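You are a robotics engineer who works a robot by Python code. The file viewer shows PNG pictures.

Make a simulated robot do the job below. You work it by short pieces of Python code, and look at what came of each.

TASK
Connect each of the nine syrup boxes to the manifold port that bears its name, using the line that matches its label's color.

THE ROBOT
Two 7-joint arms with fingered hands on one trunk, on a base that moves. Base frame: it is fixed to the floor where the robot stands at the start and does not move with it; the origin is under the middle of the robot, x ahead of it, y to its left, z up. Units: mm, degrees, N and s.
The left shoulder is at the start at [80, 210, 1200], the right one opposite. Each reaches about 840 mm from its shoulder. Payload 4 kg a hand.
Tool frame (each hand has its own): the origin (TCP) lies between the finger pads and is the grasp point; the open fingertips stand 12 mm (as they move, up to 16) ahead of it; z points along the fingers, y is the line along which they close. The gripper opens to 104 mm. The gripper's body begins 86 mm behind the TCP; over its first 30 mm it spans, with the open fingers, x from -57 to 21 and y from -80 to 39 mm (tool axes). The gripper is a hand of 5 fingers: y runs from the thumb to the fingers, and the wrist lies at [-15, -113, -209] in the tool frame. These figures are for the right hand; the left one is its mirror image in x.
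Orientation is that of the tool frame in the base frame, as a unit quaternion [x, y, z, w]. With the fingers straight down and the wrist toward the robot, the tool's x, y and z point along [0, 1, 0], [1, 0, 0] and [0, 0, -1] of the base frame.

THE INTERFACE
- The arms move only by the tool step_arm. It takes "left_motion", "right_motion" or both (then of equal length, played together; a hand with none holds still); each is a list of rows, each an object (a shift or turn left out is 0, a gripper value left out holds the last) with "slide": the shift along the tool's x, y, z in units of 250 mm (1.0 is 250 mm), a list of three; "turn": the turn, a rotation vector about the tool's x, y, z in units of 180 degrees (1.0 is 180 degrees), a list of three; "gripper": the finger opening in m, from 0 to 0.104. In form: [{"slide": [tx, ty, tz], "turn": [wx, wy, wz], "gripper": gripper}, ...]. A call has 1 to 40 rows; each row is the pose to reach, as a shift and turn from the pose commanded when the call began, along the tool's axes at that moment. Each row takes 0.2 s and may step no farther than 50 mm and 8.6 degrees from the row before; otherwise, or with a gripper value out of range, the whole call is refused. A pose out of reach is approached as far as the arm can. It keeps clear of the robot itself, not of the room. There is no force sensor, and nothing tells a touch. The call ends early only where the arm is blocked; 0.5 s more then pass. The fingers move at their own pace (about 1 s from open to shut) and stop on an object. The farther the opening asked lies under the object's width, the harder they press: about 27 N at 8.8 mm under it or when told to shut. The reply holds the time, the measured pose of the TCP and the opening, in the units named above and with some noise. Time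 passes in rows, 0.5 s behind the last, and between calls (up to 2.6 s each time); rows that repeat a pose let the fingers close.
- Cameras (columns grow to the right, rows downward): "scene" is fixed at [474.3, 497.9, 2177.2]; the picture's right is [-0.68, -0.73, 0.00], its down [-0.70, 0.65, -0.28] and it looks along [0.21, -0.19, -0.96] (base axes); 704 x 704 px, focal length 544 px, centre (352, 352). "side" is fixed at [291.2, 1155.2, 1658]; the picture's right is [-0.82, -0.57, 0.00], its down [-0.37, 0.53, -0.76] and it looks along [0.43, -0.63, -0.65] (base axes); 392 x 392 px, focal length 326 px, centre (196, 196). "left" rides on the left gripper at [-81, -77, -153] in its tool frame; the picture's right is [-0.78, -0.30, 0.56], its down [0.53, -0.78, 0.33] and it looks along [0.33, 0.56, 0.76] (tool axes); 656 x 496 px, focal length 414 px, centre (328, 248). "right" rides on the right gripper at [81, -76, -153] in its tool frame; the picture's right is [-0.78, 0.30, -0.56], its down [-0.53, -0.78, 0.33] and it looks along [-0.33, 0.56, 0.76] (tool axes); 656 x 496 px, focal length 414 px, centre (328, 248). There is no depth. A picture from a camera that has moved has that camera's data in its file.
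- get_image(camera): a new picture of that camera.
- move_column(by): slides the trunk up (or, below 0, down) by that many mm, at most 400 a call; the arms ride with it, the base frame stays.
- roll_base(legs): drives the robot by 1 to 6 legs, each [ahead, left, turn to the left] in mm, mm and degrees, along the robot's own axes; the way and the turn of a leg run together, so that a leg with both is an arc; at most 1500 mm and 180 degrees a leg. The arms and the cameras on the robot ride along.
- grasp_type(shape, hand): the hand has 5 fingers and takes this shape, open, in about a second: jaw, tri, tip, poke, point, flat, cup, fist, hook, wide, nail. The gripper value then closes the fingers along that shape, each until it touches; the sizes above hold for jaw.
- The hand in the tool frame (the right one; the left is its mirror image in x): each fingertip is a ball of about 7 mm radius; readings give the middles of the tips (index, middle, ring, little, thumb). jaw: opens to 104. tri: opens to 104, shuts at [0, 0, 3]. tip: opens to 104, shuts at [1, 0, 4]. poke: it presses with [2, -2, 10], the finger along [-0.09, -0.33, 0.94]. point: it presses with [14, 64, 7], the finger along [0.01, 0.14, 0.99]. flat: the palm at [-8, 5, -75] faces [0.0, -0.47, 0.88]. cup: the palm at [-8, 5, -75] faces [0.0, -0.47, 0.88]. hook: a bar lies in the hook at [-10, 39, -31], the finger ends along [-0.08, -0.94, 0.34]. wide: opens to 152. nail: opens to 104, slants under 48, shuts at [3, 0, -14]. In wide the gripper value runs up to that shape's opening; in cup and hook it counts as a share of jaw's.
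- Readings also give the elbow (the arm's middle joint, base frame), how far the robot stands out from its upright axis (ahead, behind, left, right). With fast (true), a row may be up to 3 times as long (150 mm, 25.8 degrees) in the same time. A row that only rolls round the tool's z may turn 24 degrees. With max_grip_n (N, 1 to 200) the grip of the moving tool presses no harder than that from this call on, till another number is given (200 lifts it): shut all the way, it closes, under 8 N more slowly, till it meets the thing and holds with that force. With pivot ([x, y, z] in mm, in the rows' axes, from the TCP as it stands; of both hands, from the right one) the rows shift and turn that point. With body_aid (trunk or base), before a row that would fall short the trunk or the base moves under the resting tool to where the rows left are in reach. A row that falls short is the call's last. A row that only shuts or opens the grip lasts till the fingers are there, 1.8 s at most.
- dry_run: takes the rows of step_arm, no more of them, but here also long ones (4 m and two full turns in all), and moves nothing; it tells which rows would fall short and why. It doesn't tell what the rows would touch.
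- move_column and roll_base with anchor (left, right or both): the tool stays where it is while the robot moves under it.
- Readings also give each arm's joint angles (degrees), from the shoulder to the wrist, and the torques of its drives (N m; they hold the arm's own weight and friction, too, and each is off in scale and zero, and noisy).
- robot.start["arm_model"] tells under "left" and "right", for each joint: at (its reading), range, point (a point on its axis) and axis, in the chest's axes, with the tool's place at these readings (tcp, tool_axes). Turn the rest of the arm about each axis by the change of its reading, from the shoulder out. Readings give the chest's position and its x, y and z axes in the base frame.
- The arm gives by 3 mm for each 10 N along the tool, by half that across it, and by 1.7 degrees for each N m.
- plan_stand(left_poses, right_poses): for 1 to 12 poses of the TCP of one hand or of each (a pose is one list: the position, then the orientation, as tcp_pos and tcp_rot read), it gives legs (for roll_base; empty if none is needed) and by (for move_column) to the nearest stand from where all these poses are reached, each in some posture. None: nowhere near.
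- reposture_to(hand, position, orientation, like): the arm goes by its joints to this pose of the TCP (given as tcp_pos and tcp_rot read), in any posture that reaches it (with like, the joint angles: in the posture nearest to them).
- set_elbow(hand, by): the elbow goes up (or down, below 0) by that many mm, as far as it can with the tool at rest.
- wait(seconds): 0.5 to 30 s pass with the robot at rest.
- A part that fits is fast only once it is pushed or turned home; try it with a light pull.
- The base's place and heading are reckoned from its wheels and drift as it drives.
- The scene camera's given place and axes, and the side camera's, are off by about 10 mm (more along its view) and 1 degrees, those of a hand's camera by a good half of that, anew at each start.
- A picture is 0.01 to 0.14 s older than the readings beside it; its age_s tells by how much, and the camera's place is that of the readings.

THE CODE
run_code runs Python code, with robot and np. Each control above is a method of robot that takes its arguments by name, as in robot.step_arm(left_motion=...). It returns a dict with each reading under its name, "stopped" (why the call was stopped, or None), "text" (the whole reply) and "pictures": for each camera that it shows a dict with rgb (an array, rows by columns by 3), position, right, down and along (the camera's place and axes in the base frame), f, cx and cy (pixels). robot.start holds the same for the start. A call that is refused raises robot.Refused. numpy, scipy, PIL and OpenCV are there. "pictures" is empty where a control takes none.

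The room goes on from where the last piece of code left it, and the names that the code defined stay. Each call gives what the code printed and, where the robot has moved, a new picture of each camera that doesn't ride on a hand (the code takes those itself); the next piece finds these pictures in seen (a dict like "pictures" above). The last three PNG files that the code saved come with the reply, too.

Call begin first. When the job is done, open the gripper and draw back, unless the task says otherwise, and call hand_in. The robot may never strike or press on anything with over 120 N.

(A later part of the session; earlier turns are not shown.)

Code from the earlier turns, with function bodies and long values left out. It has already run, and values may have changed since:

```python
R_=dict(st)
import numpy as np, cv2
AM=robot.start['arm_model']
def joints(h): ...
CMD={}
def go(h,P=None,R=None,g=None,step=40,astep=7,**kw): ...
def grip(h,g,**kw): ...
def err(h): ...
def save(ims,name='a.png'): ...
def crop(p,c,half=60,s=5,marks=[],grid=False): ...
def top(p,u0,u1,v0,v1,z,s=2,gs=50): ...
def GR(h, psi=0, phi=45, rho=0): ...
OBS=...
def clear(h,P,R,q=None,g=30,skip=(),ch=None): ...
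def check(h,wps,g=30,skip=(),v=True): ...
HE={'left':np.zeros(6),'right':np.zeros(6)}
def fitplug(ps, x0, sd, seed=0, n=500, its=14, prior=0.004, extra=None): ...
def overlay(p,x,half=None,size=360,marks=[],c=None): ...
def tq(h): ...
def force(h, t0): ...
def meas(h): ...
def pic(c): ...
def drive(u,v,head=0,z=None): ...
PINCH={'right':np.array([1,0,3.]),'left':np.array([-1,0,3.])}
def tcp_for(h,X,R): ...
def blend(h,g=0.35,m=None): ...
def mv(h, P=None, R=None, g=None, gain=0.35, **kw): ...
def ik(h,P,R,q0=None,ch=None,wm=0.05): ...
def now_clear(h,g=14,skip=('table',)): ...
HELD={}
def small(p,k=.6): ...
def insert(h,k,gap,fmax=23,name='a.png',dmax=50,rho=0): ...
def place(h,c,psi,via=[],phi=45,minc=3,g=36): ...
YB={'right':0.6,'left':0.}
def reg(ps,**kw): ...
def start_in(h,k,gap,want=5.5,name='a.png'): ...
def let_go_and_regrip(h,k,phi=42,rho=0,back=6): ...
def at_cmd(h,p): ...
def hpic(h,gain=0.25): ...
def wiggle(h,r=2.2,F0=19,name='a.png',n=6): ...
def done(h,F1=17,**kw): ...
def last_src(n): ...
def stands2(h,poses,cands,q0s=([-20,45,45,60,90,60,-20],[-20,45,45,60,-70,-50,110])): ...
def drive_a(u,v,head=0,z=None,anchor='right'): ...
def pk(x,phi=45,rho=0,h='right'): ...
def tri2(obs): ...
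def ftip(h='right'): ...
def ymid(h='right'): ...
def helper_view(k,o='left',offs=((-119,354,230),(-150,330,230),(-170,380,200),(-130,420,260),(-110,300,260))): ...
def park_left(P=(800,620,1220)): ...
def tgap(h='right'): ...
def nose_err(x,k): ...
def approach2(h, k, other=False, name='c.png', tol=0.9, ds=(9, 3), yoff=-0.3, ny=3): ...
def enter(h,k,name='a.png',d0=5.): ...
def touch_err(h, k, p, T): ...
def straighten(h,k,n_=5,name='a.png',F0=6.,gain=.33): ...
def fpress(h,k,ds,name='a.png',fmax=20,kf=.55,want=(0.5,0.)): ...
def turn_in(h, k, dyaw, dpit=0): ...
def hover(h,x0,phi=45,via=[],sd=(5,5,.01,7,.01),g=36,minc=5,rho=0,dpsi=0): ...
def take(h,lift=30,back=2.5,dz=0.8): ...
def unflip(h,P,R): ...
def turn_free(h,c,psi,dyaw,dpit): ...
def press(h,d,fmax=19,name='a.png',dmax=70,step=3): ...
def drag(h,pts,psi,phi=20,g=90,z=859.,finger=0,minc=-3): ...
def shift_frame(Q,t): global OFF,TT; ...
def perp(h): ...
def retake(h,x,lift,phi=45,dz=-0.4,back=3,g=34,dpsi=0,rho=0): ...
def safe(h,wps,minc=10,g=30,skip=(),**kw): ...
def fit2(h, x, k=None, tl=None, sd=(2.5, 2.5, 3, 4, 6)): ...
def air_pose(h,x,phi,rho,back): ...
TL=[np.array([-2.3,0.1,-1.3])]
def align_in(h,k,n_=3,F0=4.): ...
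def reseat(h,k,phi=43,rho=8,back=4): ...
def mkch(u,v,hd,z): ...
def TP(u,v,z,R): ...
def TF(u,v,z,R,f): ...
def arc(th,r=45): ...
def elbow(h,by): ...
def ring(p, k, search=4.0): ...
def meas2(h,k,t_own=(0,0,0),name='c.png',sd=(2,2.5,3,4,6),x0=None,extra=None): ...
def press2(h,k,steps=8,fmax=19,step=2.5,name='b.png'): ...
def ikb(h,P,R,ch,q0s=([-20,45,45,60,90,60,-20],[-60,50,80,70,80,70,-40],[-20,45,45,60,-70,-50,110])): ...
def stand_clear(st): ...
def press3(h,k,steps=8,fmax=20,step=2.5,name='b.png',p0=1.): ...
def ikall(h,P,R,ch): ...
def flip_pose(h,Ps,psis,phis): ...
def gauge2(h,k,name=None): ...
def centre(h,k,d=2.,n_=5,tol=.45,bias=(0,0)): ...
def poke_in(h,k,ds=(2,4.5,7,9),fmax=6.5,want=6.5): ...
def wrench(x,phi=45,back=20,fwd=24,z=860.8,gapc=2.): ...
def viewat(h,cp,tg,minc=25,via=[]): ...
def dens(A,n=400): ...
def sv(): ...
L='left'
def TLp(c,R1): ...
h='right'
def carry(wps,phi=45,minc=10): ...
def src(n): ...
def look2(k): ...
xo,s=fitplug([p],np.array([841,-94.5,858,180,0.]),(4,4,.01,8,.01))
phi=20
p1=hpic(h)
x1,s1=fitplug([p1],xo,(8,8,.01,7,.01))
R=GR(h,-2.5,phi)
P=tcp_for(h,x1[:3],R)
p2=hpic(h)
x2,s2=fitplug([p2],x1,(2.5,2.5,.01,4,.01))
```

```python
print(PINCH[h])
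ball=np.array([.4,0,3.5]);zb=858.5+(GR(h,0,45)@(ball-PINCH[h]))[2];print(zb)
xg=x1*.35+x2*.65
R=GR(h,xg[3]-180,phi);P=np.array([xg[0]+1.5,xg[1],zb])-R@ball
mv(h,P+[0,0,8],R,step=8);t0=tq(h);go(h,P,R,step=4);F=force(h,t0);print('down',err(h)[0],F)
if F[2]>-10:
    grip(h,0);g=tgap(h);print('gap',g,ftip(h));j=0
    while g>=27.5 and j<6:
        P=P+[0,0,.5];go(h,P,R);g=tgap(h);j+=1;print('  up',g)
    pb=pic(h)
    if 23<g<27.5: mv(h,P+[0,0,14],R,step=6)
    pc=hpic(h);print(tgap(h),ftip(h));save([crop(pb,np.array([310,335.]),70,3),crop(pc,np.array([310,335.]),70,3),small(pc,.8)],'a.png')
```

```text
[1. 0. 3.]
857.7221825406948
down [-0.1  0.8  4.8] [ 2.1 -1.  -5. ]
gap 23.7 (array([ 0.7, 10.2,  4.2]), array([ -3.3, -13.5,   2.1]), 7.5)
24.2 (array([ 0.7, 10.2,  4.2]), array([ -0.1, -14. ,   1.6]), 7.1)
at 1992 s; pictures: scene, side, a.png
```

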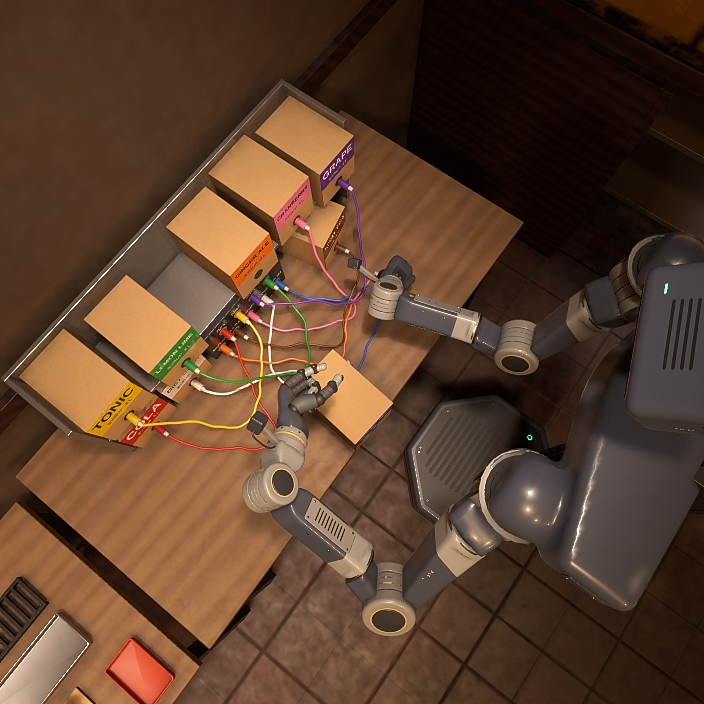

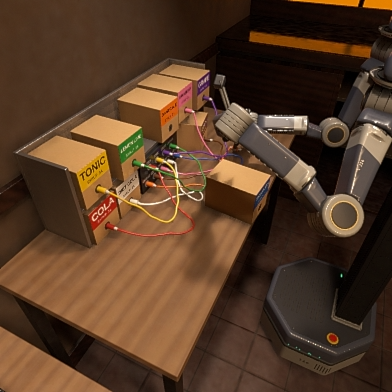

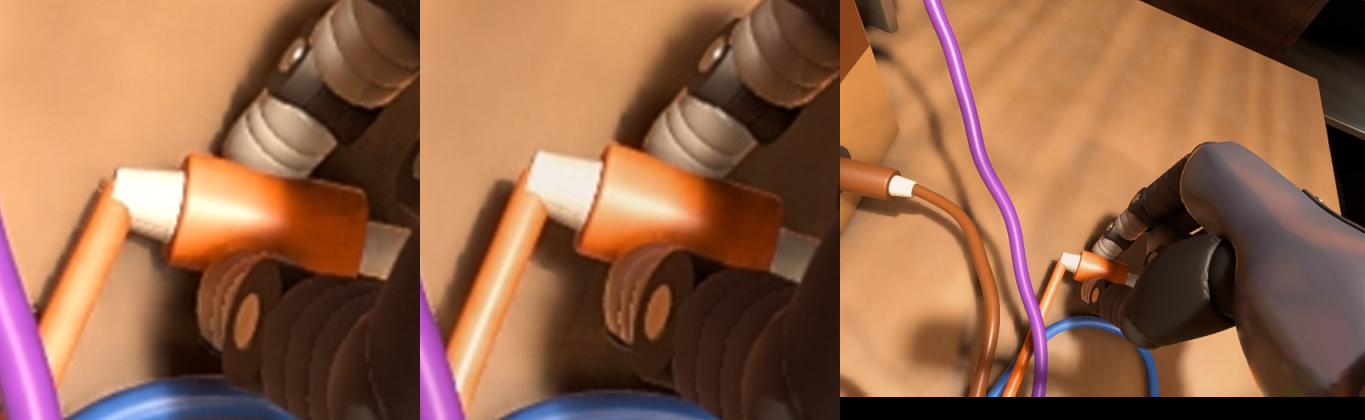

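```python
def BP(u,v,z,R): return np.array([u,v,z],float)-R@ball
ims=[]
for (u,v,z,psi) in [(800,-98,880,10),(775,-100,882,55),(765,-95,882,100)]:
    R=GR(h,psi,phi);safe(h,[(BP(u,v,z,R),R)],g=14,step=12,astep=5,minc=5);blend(h,.3)
    pc=hpic(h);ims.append(small(pc,.66));print(tgap(h),ftip(h),joints(h))
    if tgap(h)<22: break
save(ims,'a.png')
```

```text
check right clear (16.0, 'table', 1, array([819.7, -95.4, 879.8])) margin 30 ikerr 0.0 qend [-45.   18.2  23.8  77.1 -47.7 -85.  109.7]
24.1 (array([ 0.7, 10.2,  4.2]), array([  1.6, -13.9,   3. ]), 7.4) [-49.6  18.4  30.   78.1 -49.1 -84.2 108.3]
check right clear (20.0, 'table', 1, array([ 792. , -100.1,  883.8])) margin 37 ikerr 0.0 qend [-35.5  -1.2  21.4  97.  -18.9 -58.8  61.2]
24.4 (array([ 0.7, 10.2,  4.2]), array([  1.3, -14.2,   2.8]), 6.9) [-45.2  -1.8  30.3  97.5 -19.  -58.8  62.1]
check right clear (21.3, 'table', 1, array([765.3, -96.5, 885.2])) margin 49 ikerr 0.0 qend [-21.8   4.8  29.6  91.6  26.5 -65.4 -15.5]
24.5 (array([ 0.7, 10.2,  4.2]), array([  0. , -14.3,   2.6]), 7.1) [-32.6   5.5  41.5  91.9  26.1 -66.4 -16.9]
at 1999 s; pictures: scene, side, a.png
```

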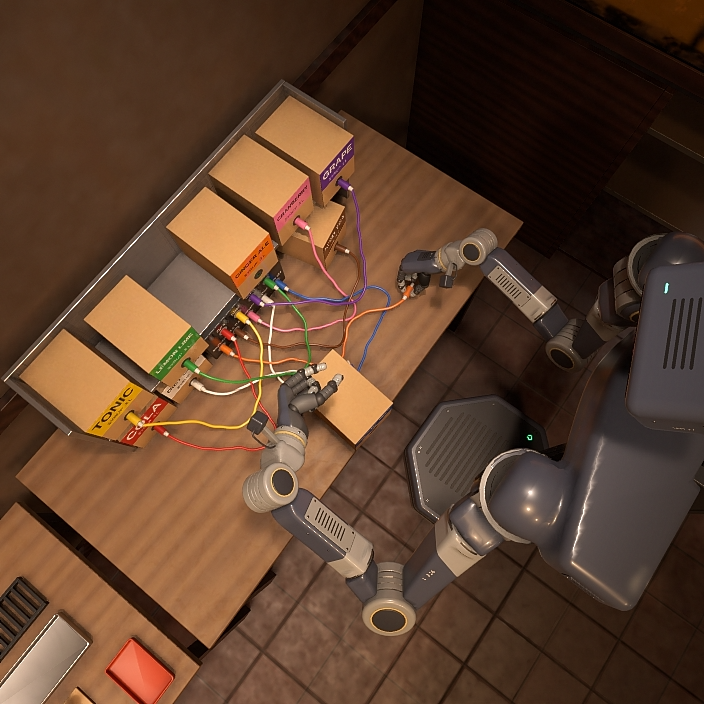

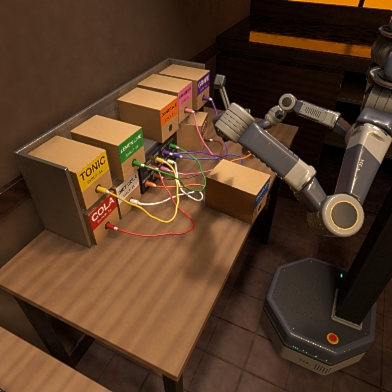

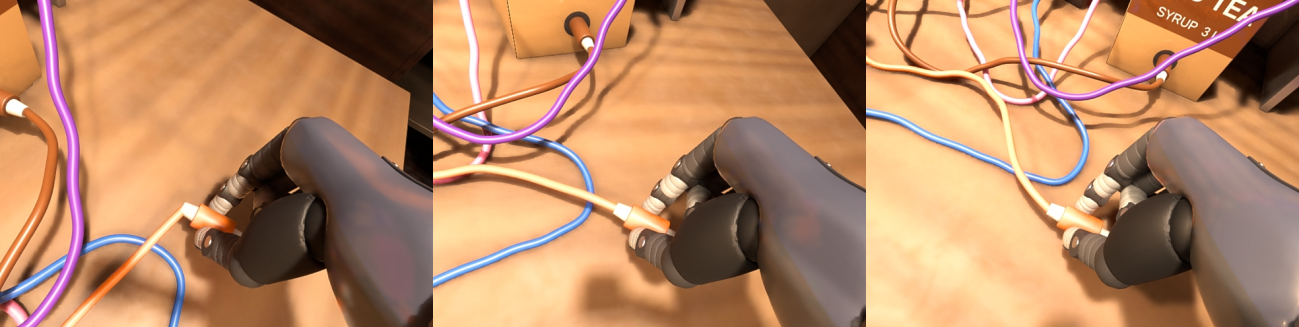

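```python
ims=[]
for (u,v,z,psi) in [(755,-92,882,135),(752,-92,880,162)]:
    R=GR(h,psi,phi);safe(h,[(BP(u,v,z,R),R)],g=14,step=12,astep=5,minc=5);blend(h,.3)
    pc=hpic(h);ims.append(small(pc,.66));print(tgap(h),ftip(h),joints(h))
    if tgap(h)<22: break
c=meas(h)[0]+meas(h)[1]@np.array([.5,-2,3.5])
best=None
for pit in (0,-15,-30):
    x,s=fitplug([pc],np.r_[c,psi-180,pit],(2,2,2,6,10));print(x,s)
    if best is None or s>best[1]:best=(x,s)
save(ims+[overlay(pc,best[0],size=327)],'a.png');print(c)
```

```text
check right clear (21.2, 'table', 1, array([762.3, -94.9, 885. ])) margin 25 ikerr 0.0 qend [-10.8  19.4  28.3  76.4  32.2 -89.7 -53. ]
24.7 (array([ 0.7, 10.2,  4.2]), array([  3.8, -14.5,   2.4]), 6.8) [-20.1  21.4  41.8  77.3  27.4 -91.8 -55.9]
check right clear (19.3, 'table', 1, array([753.5, -92.5, 883.2])) margin 13 ikerr 0.0 qend [  -3.2   30.7   19.    59.9   30.2 -101.8  -73.7]
24.4 (array([ 0.7, 10.2,  4.2]), array([  0.4, -14.2,   1.5]), 6.7) [ -11.6   32.8   34.6   60.6   20.6 -104.4  -78.3]
[750.  -92.7 879.2 -12.7 -21.7] 0.17453257582188522
[752.1 -94.1 880.  -10.7 -25.6] 0.17652119931496
[752.  -94.2 880.3 -10.5 -26. ] 0.17663084047618582
[751.9 -94.7 880.1]
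at 2006 s; pictures: scene, side, a.png
```

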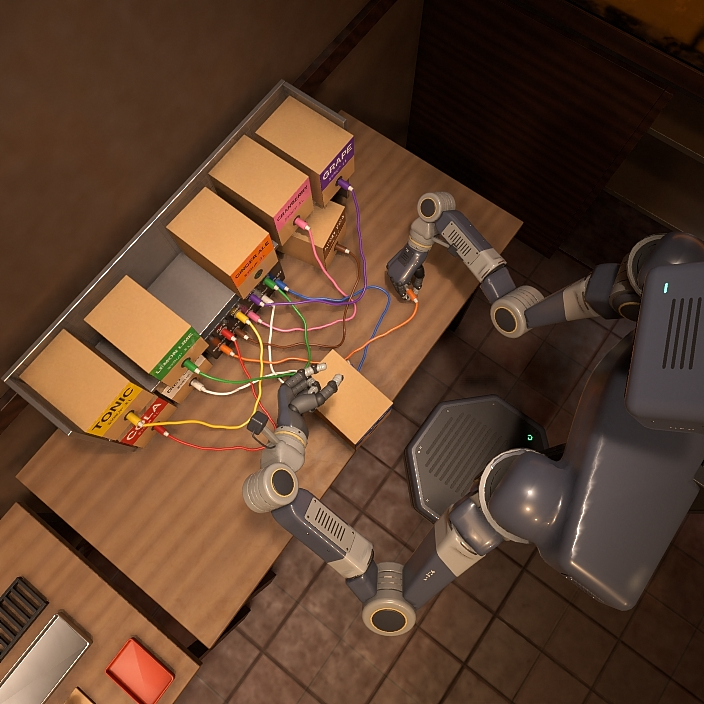

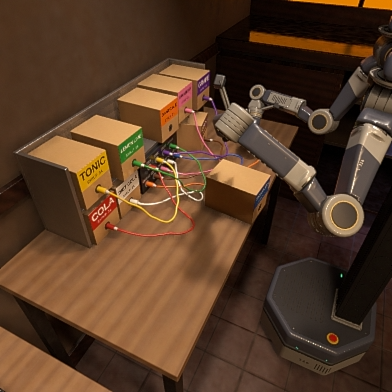

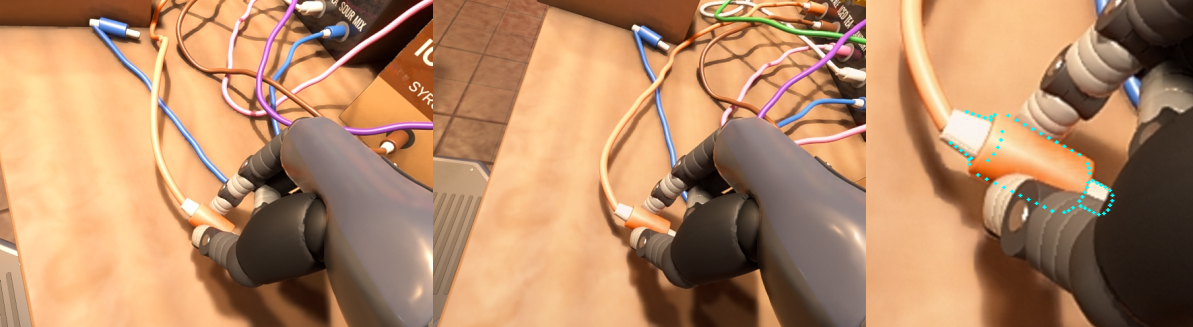

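```python
R=GR(h,165,phi)
safe(h,[(BP(755,-85,868,R),R)],g=14,step=6,astep=3,minc=3);blend(h,.3);t0=tq(h)
for z in (863,859.5):
    go(h,BP(755,-85,z,R),R,step=3);print(z,force(h,t0),err(h)[0],tgap(h))
a=pic(h)
grip(h,20);b=pic(h);grip(h,34);c=pic(h)
go(h,CMD[h][0]+[0,0,50],step=12);blend(h,.5);d=hpic(h)
save([small(a,.5),small(b,.5),small(c,.5)],'a.png');save([d,top(d,640,900,-200,200,858,s=2)],'b.png')
```

```text
check right clear (7.3, 'table', 1, array([756.5, -85.4, 871.2])) margin 14 ikerr 0.0 qend [  -8.5   33.8   28.3   54.6   23.  -101.3  -79.6]
863 [ 1.5 -0.3 -0. ] [ 1.1 -1.8  1.2] 24.4
859.5 [ 0.  -1.3 -1.2] [ 1.9 -3.2  0.6] 23.6
at 2014 s; pictures: scene, side, a.png, b.png
```

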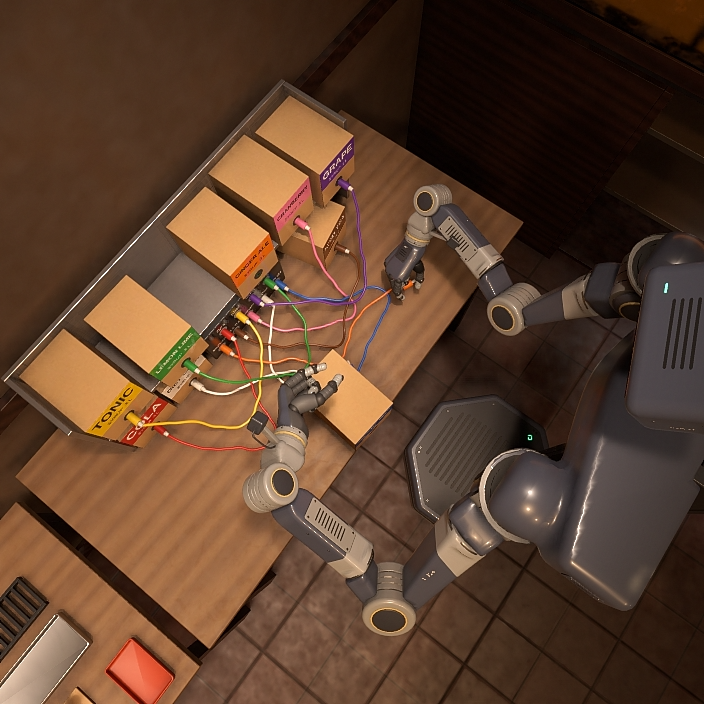

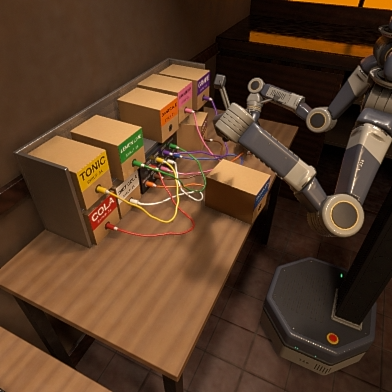

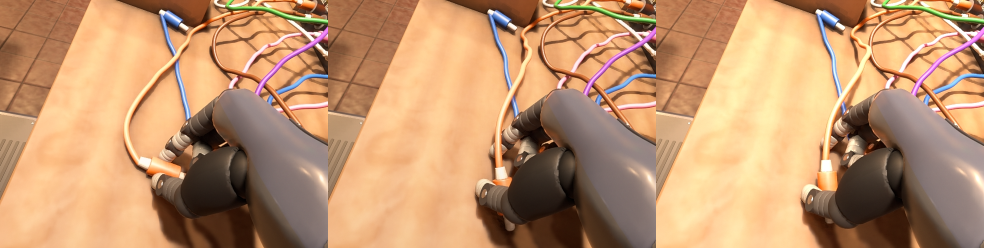

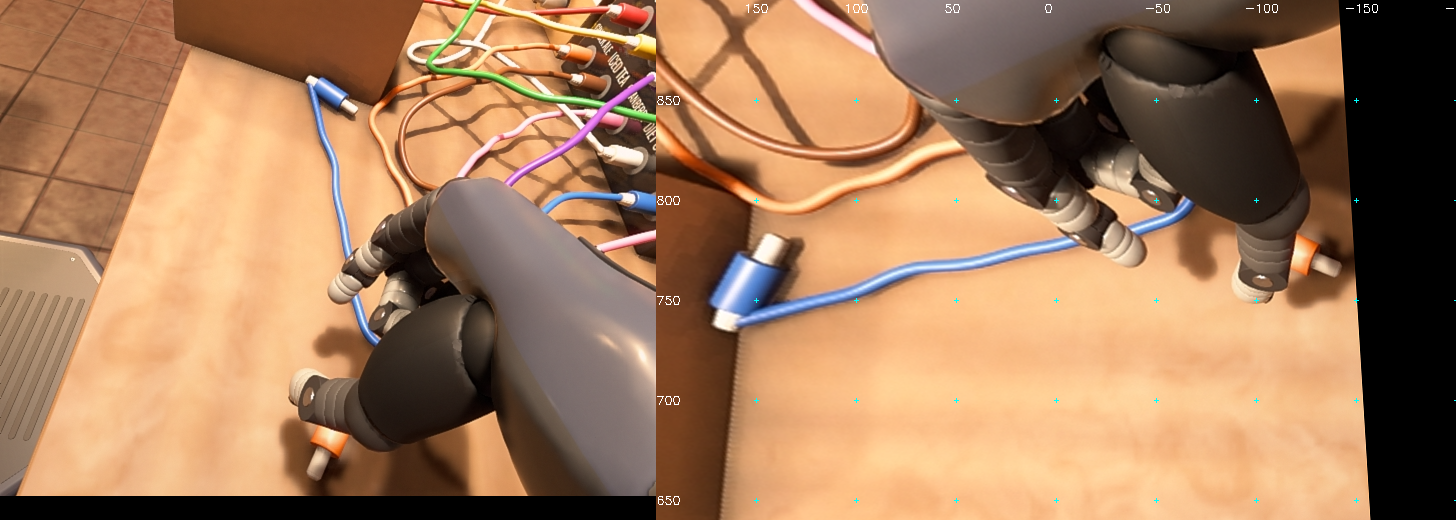

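```python
R=CMD[h][1];safe(h,[(np.array([760,-120,1020.]),R),(np.array([760,-140,1060.]),GR(h,90,25))],minc=20);blend(h,.5)
d=hpic(h);save([d,top(d,640,900,-200,200,858,s=2)],'b.png')
print(HELD.get('left',{}).keys(),YB,PINCH,TL)
print({kk:HELD['left'][kk] for kk in ('T','k') if 'left' in HELD and kk in HELD['left']})
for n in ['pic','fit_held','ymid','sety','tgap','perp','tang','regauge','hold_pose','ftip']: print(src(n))
```

```text
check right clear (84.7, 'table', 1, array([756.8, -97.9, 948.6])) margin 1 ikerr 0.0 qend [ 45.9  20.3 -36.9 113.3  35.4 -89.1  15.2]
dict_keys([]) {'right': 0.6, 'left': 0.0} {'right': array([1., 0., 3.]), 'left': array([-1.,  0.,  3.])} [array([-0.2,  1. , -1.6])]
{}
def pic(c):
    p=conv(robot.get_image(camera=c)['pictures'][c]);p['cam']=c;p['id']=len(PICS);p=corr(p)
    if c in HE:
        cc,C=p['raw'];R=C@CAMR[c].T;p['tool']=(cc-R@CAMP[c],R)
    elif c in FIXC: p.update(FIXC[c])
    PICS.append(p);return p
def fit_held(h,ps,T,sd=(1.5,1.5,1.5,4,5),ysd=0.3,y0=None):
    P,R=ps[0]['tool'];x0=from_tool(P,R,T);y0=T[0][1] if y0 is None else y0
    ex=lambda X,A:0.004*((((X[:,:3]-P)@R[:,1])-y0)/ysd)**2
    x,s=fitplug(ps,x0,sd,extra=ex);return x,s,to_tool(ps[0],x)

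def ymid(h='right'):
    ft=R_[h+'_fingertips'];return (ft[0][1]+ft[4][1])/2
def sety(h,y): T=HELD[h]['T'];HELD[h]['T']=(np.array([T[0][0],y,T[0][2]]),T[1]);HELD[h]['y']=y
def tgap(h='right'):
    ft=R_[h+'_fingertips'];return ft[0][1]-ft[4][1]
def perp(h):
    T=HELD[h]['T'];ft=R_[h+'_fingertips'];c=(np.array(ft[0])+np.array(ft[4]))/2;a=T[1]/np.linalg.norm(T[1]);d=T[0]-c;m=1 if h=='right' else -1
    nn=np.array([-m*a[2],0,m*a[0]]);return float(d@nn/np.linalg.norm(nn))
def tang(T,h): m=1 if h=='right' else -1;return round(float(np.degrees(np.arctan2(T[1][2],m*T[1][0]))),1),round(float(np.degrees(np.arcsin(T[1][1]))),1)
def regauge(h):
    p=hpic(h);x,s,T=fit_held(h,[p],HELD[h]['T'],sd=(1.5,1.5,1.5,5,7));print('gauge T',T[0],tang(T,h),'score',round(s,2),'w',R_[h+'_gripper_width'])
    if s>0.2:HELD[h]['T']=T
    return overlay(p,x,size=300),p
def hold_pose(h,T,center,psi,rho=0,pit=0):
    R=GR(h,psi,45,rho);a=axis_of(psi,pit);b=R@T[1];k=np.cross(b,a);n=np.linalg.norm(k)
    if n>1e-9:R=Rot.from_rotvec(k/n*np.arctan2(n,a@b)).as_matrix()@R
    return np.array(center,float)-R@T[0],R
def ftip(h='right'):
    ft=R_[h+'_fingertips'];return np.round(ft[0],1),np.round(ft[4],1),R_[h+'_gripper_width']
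at 2017 s; pictures: scene, side, b.png
```

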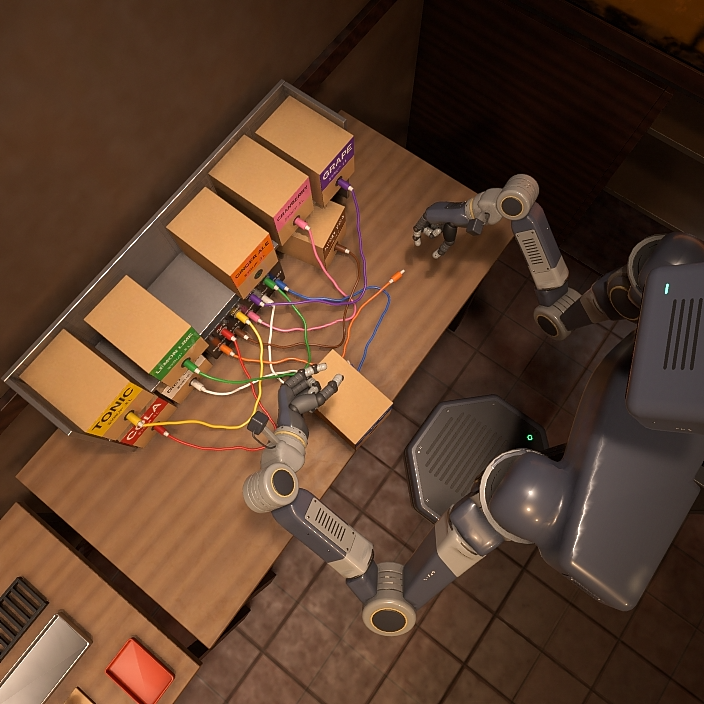

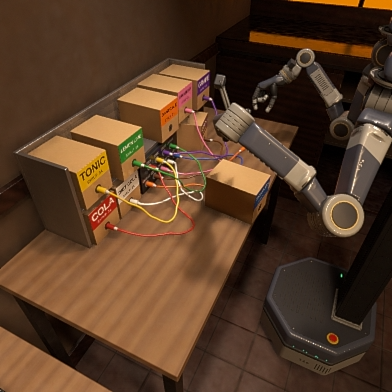

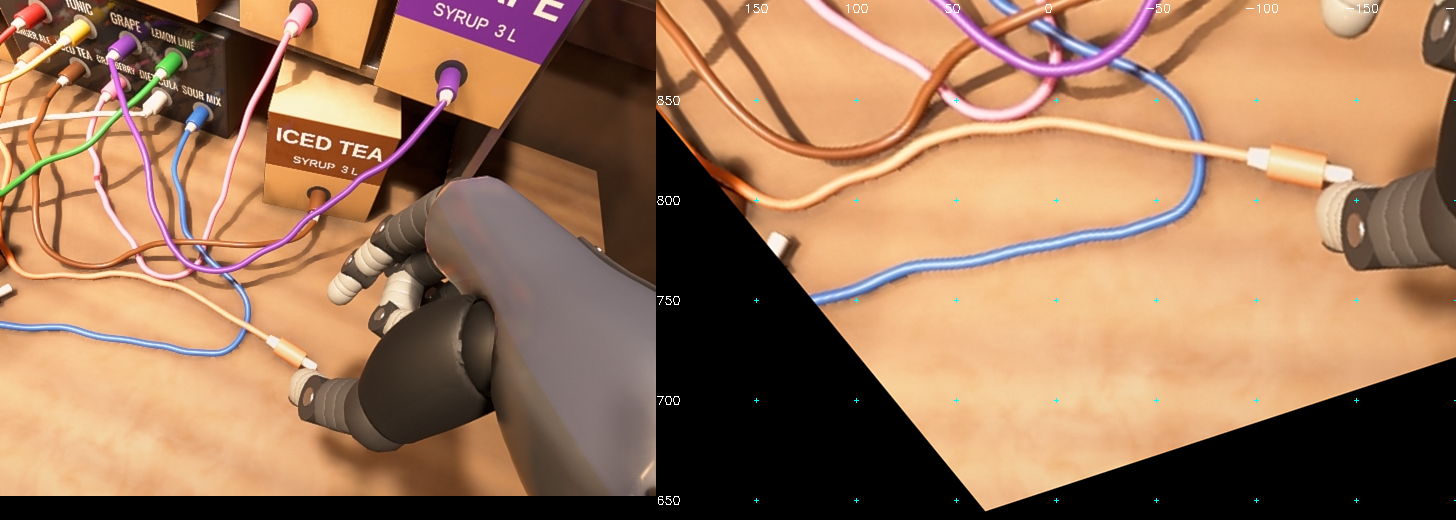

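```python
xo,s=fitplug([d],np.array([817,-120,858,-101,0.]),(4,4,.01,8,.01));print(xo,s)
print({kk:(np.round(v[0]) if hasattr(v,'__len__') else v) for kk,v in OBS.items()} if isinstance(OBS,dict) else OBS)
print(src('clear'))
print(joints(L),joints(h),list(HE.keys()))
TLft=(np.array([-3.7,-1.5,7.]),np.array([-np.cos(np.radians(43)),0,np.sin(np.radians(43))]))
for st in [(290,40,0,1325),(280,-60,0,1325),(280,-150,0,1325),(340,-140,0,1335),(340,-100,0,1335)]:
    ch=mkch(*st);print(st)
    q=[20,10,0,90,20,-60,-90]
    for c,psi in [((817,-120,858),-101),((800,-80,930),-70),((850,30,1060),-30),((975,133,1040),-2),((1020,133,1040),-2)]:
        R=GR(L,psi,45);P=tcp_for(L,c,R);q,e,m=ik(L,P,R,q0=q,ch=ch);print('   ',psi,round(e,1),round(m),np.round(q),clear(L,P,R,q,30,ch=ch,skip=('table',)))
```

```text
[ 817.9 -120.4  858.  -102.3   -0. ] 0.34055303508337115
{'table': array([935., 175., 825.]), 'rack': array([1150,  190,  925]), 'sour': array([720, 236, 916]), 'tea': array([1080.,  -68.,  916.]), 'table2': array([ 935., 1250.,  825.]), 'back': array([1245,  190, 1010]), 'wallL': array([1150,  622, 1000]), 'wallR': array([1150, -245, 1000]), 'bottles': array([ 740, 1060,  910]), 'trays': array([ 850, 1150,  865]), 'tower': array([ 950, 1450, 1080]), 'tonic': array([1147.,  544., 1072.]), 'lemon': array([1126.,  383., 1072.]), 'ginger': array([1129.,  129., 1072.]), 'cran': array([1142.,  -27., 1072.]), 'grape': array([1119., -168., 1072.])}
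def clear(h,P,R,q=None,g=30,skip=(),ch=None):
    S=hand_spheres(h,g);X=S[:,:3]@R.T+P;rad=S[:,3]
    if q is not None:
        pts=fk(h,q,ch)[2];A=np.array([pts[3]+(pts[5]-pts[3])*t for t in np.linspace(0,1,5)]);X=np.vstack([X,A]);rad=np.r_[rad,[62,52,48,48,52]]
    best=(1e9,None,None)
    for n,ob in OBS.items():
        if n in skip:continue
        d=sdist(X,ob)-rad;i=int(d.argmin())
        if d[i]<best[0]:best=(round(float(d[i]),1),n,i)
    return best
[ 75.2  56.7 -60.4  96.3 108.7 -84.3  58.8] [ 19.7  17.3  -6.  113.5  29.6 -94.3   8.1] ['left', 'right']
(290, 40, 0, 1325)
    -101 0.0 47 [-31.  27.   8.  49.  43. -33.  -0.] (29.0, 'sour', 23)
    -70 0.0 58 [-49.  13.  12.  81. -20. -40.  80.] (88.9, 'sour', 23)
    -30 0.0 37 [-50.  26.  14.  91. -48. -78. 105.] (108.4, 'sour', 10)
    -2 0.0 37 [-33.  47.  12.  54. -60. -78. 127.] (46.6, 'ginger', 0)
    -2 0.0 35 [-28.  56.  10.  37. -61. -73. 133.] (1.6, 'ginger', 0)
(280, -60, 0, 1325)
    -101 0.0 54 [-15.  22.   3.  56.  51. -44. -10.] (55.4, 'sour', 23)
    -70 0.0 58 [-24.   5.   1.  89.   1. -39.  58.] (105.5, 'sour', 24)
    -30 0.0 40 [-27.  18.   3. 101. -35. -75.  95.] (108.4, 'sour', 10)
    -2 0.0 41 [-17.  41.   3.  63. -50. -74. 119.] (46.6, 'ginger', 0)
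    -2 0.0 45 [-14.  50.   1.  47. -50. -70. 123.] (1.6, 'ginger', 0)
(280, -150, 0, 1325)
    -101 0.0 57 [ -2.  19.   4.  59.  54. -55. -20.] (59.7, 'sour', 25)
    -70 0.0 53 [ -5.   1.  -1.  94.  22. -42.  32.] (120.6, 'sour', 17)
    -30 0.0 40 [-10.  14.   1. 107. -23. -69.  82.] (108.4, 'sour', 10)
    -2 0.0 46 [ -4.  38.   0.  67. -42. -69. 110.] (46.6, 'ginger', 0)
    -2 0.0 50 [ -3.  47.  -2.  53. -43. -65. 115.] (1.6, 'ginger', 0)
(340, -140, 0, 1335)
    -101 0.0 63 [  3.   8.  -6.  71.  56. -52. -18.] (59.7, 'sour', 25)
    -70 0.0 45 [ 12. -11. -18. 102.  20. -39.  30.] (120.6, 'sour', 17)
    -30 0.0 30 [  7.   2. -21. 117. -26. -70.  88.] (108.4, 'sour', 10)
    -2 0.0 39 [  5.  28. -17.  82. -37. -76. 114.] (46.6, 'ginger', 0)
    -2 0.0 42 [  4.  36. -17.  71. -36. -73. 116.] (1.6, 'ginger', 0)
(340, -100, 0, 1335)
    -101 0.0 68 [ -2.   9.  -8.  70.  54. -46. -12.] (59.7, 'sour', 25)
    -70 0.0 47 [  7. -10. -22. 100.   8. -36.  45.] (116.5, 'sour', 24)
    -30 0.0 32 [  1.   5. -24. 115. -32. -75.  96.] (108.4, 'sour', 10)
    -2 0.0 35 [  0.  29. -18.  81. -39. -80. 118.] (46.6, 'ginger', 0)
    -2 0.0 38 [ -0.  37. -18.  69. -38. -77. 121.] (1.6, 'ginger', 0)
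at 2017 s; pictures: none, as the robot has not moved
```

```python
safe('right',[(np.array([760,-220,1190.]),GR('right',50,50))],minc=25);print(joints('right'))
print(stand_clear((280,-60,0,1325)))
drive(280,-60,0,1325)
R=GR(L,-100,45)
print(check(L,[(np.array([760,60,1150.]),GR(L,-80,50)),(np.array([800,-60,1000.]),R)],36))
safe(L,[(np.array([760,60,1150.]),GR(L,-80,50)),(np.array([800,-60,1020.]),R)],minc=25,g=36);blend(L,.5)
print(joints(L),joints('right'),R_['left_shape'],ftip(L))
p=hpic(L);x0,s=fitplug([p],xo,(8,8,.01,7,.01));print(x0,s);save([overlay(p,x0,size=300),p],'a.png')
```

```text
check right clear (200.2, 'table', 21, array([ 760., -220., 1190.])) margin 18 ikerr 0.0 qend [ 31.9  22.1  -3.4 129.3  29.2 -95.6  48.8]
[ 23.5  21.5   6.5 129.4  28.1 -96.7  45.5]
{'left': ((187.0, 'sour', 10), array([ 717.,  147., 1215.]), array([ 403.,  392., 1152.])), 'right': ((204.4, 'table', 21), array([ 746., -322., 1188.]), array([ 442., -304., 1039.]))}
chest [ 280.7  -64.3 1325.1] 0.9
check left clear (82.7, 'sour', 23, array([ 800.,  -60., 1000.])) margin 29 ikerr 0.0 qend [ 42.   37.1 -73.3  86.8  60.3 -46.4  28.9]
(82.7, 29.29804178057846, 0.005696012087851109)
check left clear (94.7, 'sour', 23, array([ 800.,  -60., 1020.])) margin 29 ikerr 0.0 qend [ 41.6  38.9 -72.3  89.1  59.8 -48.6  32. ]
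[ 45.   46.  -82.3  89.9  63.7 -42.2  36.7] [ 23.6  21.5   6.6 129.5  28.2 -96.8  45.3] tip (array([ 0.2, 23.6,  3.4]), array([  0. , -24.4,   3.3]), 35.0)
[ 820.  -122.2  858.  -111.2    0. ] 0.2313308077559624
at 2024 s; pictures: scene, side, a.png
```

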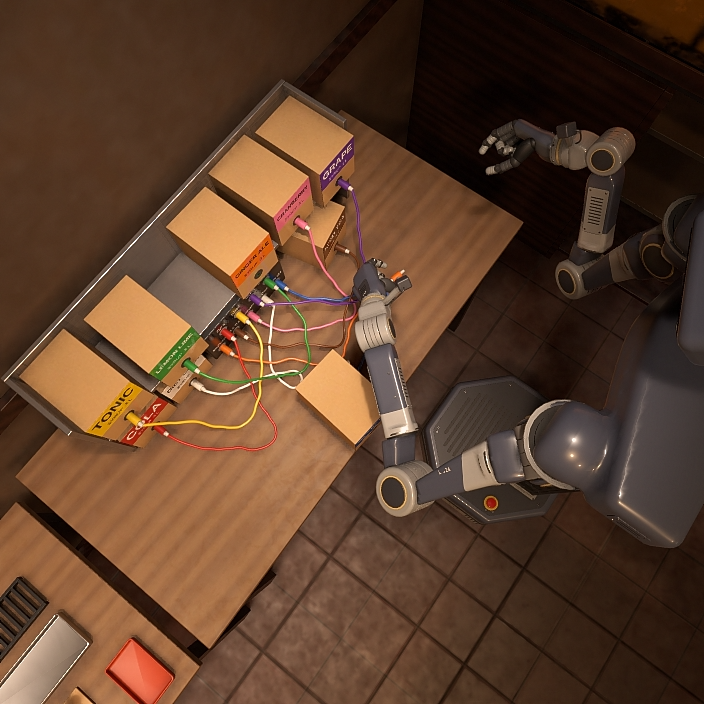

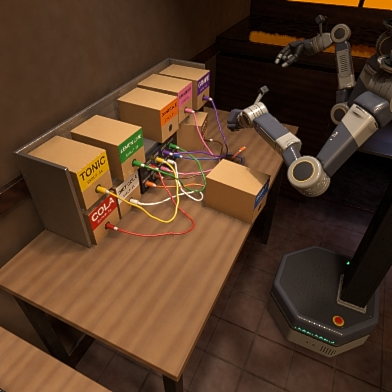

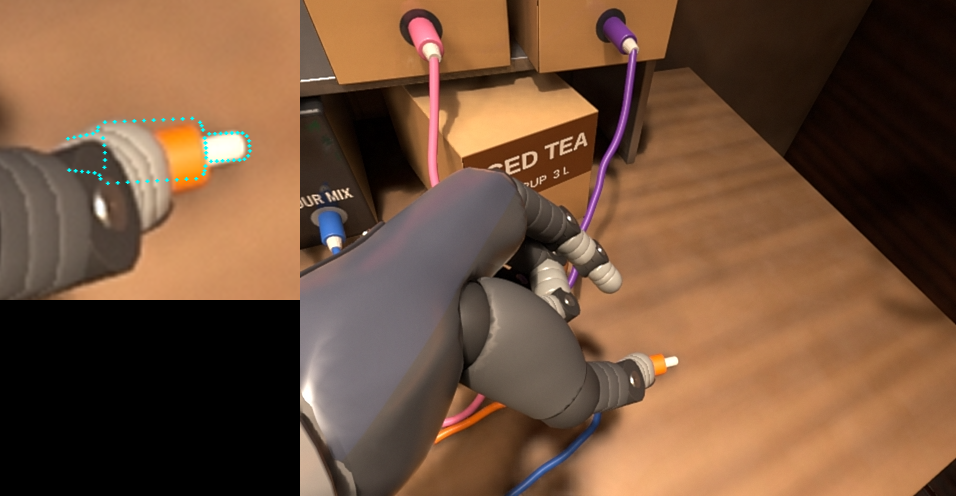

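```python
h='left'
R=GR(h,-102,45)
ok=hover(h,(818,-120.5,858,-102.3),45,via=[(np.array([785,-105,950.]),R)],sd=(5,5,.01,5,.01),g=36)
print(ok,joints(h));save([pic('right')],'b.png')
```

```text
check left clear (32.0, 'sour', 23, array([823.3, -96.2, 901.4])) margin 60 ikerr 0.0 qend [ 27.4  36.7 -71.7  63.3  74.7 -31.9  10. ]
check left clear (13.2, 'table', 1, array([ 819.1, -110.3,  879.4])) margin 58 ikerr 0.0 qend [ 26.   38.8 -79.   59.9  81.6 -25.1   8.6]
hover [ 817.2 -118.9  858.  -102.2   -0. ] 0.35 [ 817.9 -119.1  858.  -101.6   -0. ] 0.47 clear (28.1, 'sour', 23)
True [ 26.5  39.3 -80.8  60.5  81.5 -24.    9.8]
at 2027 s; pictures: scene, side, a.png, b.png
```

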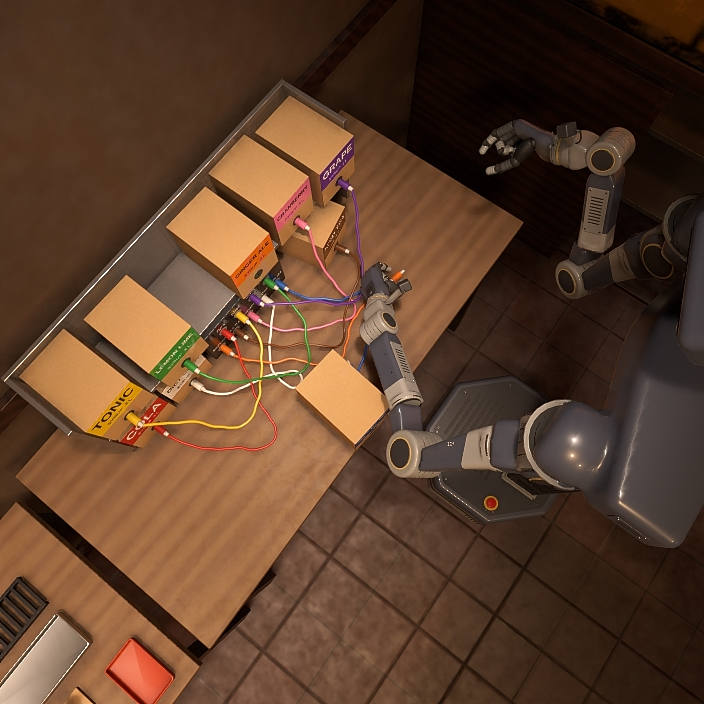

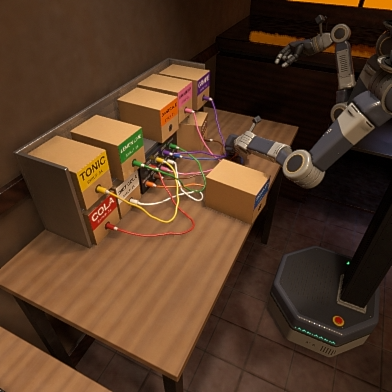

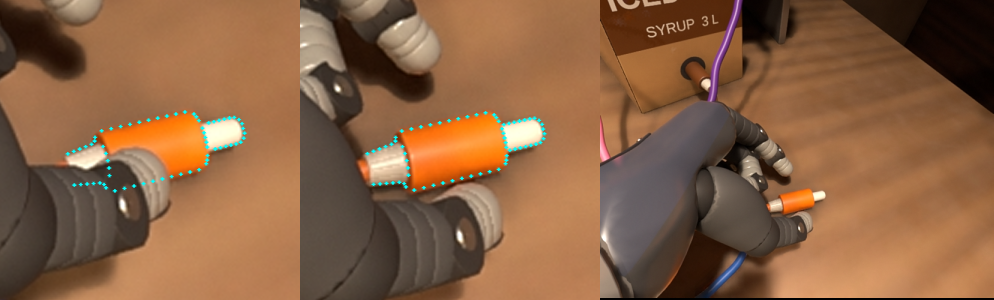

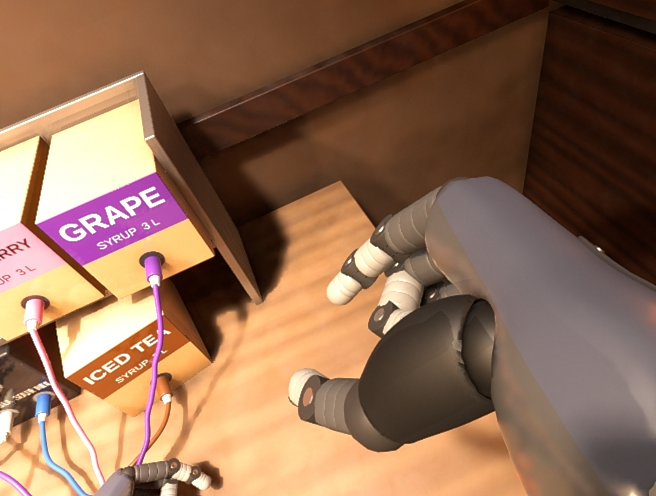

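```python
H=HELD[h];xg=H['x'];R=GR(h,xg[3],45);P=tcp_for(h,xg[:3],R);q,e,m=ik(h,P,R);print(clear(h,P,R,q,30,skip=('table',)),q)
s=take(h,30,back=4,dz=.5);print(s,tgap(h),perp(h),ftip(h),joints(h))
```

```text
(19.7, 'sour', 23) [ 22.7  37.1 -76.4  55.5  85.  -23.4   3.1]
down [-0.5  1.8  0.4] [ 0.5 -0.4 -3.3]
shut gap 38.0 (array([-0.2, 17.6,  4.6]), array([ -0.5, -20.4,   3. ]), 22.1)
   up, gap 25.4
y raw -0.8 tips -1.5 gap 24.7 (array([-0.9, 10.9,  4.6]), array([ -0.1, -13.8,   3.4]), 3.9)
held T [-2.7 -1.2  8.4] (45.7, -3.8) score 0.39
0.3921940723217657 24.700000000000003 1.4875911465582166 (array([-0.9, 10.9,  4.6]), array([ -0.1, -13.8,   3.4]), 3.9) [ 28.2  39.9 -82.9  63.4  77.2 -23.8  15.8]
at 2031 s; pictures: scene, side, a.png
```

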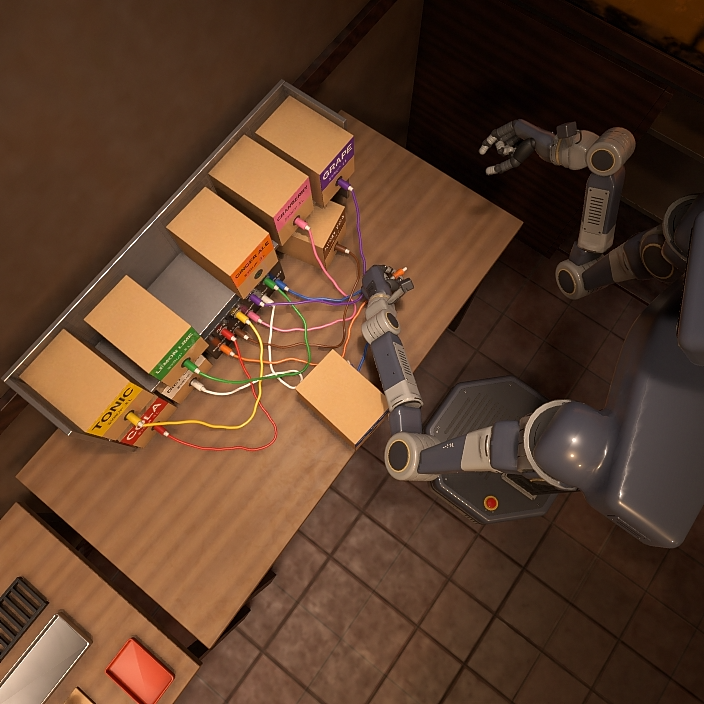

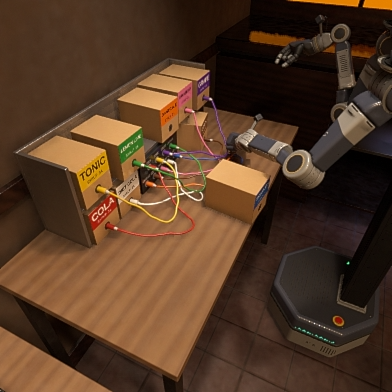

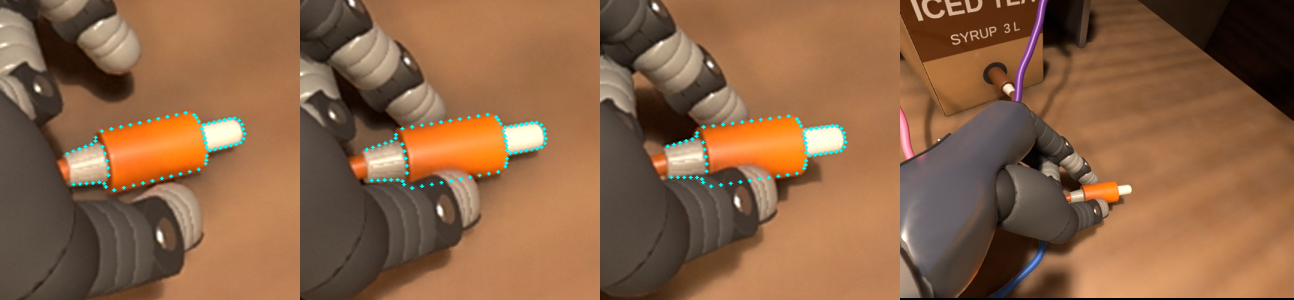

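```python
p=carry([((785,-95,930),-95),((780,-50,1000),-75)])
save([pic('right')],'c.png');print(now_clear(h))
```

```text
check left clear (37.1, 'sour', 23, array([ 801. , -103.2,  909.7])) margin 65 ikerr 0.0 qend [ 40.6  27.4 -78.3  82.3  46.5 -35.2  35. ]
gauge T [-2.8 -1.5  7.9] (46.3, -5.1) score 0.38 w 3.9 x [ 782.2 -102.4  927.2 -100.1   -1.4]
gap 24.7 perp 1.0 [ 42.5  33.2 -86.6  83.   46.1 -31.3  43. ]
check left clear (69.6, 'sour', 23, array([782.9, -80. , 953.9])) margin 43 ikerr 0.0 qend [ 49.9  14.1 -75.5 103.5  14.1 -51.   59.3]
gauge T [-3.5 -1.7  7.6] (45.8, -4.3) score 0.4 w 4.1 x [782.  -58.3 997.  -79.4  -0.8]
gap 25.0 perp 0.9 [ 51.6  18.1 -80.2 103.2  14.2 -50.2  64.1]
(106.6, 'sour', 23)
at 2034 s; pictures: scene, side, b.png, c.png
```

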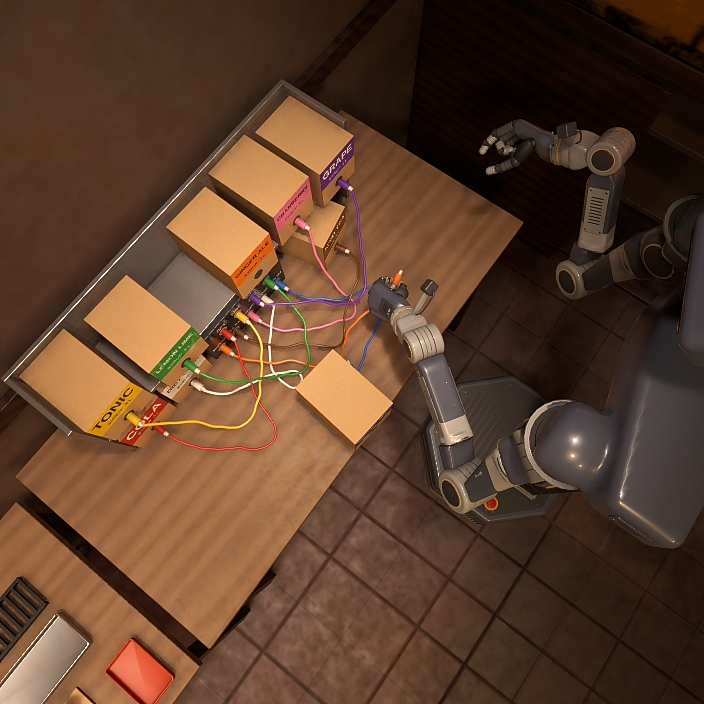

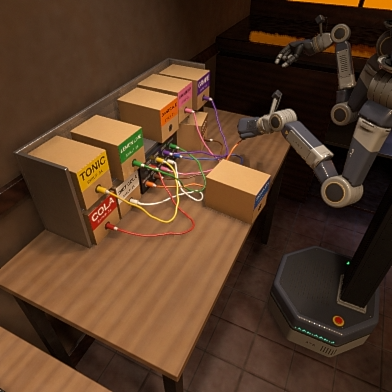

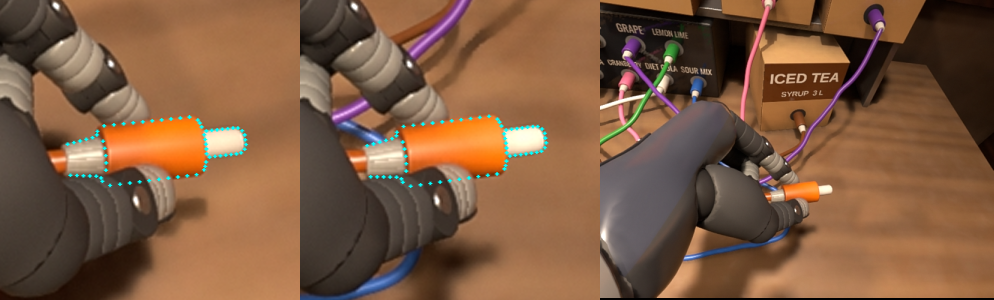

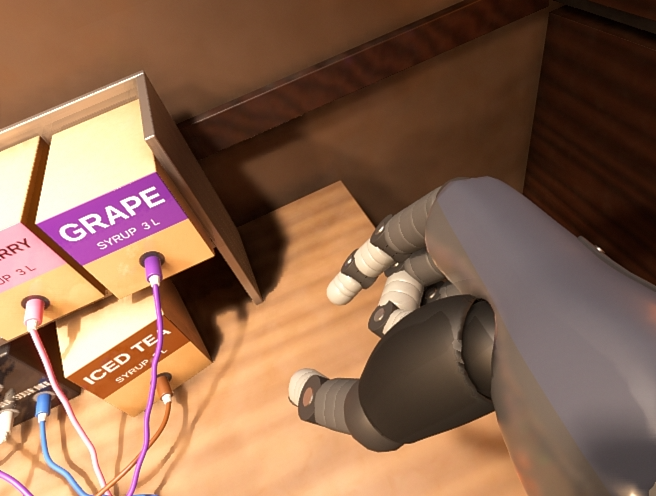

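```python
elbow(h,-60);print(tgap(h))
p=carry([((830,10,1050),-50),((890,80,1065),-25),((935,120,1055),-5)])
print(now_clear(h))
```

```text
elbow None [ 48.6  14.5 -74.4 103.3  14.4 -51.2  59.2] [ 385.6  213.5 1034.2]
25.0
check left clear (106.2, 'sour', 12, array([ 813.8,  -10.2, 1033.1])) margin 41 ikerr 0.0 qend [ 31.2  21.1 -59.9 105.7  -8.  -66.8  90.1]
gauge T [-3.8 -1.8  6.9] (45.4, -3.6) score 0.41 w 4.2 x [ 835.1    2.7 1047.9  -53.7   -0.4]
gap 25.0 perp 0.4 [ 32.2  22.  -61.3 105.9  -7.3 -67.1  90.8]
check left clear (88.6, 'sour', 22, array([ 890.,   80., 1065.])) margin 34 ikerr 0.0 qend [ 18.9  32.5 -50.4  94.1 -18.9 -80.7 111.7]
gauge T [-3.9 -1.9  6.9] (44.1, -3.6) score 0.43 w 4.2 x [ 895.9   75.2 1063.4  -28.5    0.9]
gap 25.0 perp 0.3 [ 20.3  33.4 -52.7  94.9 -18.  -82.  112.8]
check left clear (74.3, 'sour', 21, array([ 935.,  120., 1055.])) margin 26 ikerr 0.0 qend [  8.7  42.4 -44.9  75.1 -24.  -88.8 128.9]
gauge T [-3.9 -1.9  6.6] (44.5, -3.6) score 0.36 w 4.2 x [ 941.6  117.7 1053.3   -8.6    0.5]
gap 25.0 perp 0.1 [  9.6  42.3 -46.3  76.1 -23.5 -89.4 129.5]
(75.0, 'sour', 21)
at 2040 s; pictures: scene, side, b.png
```

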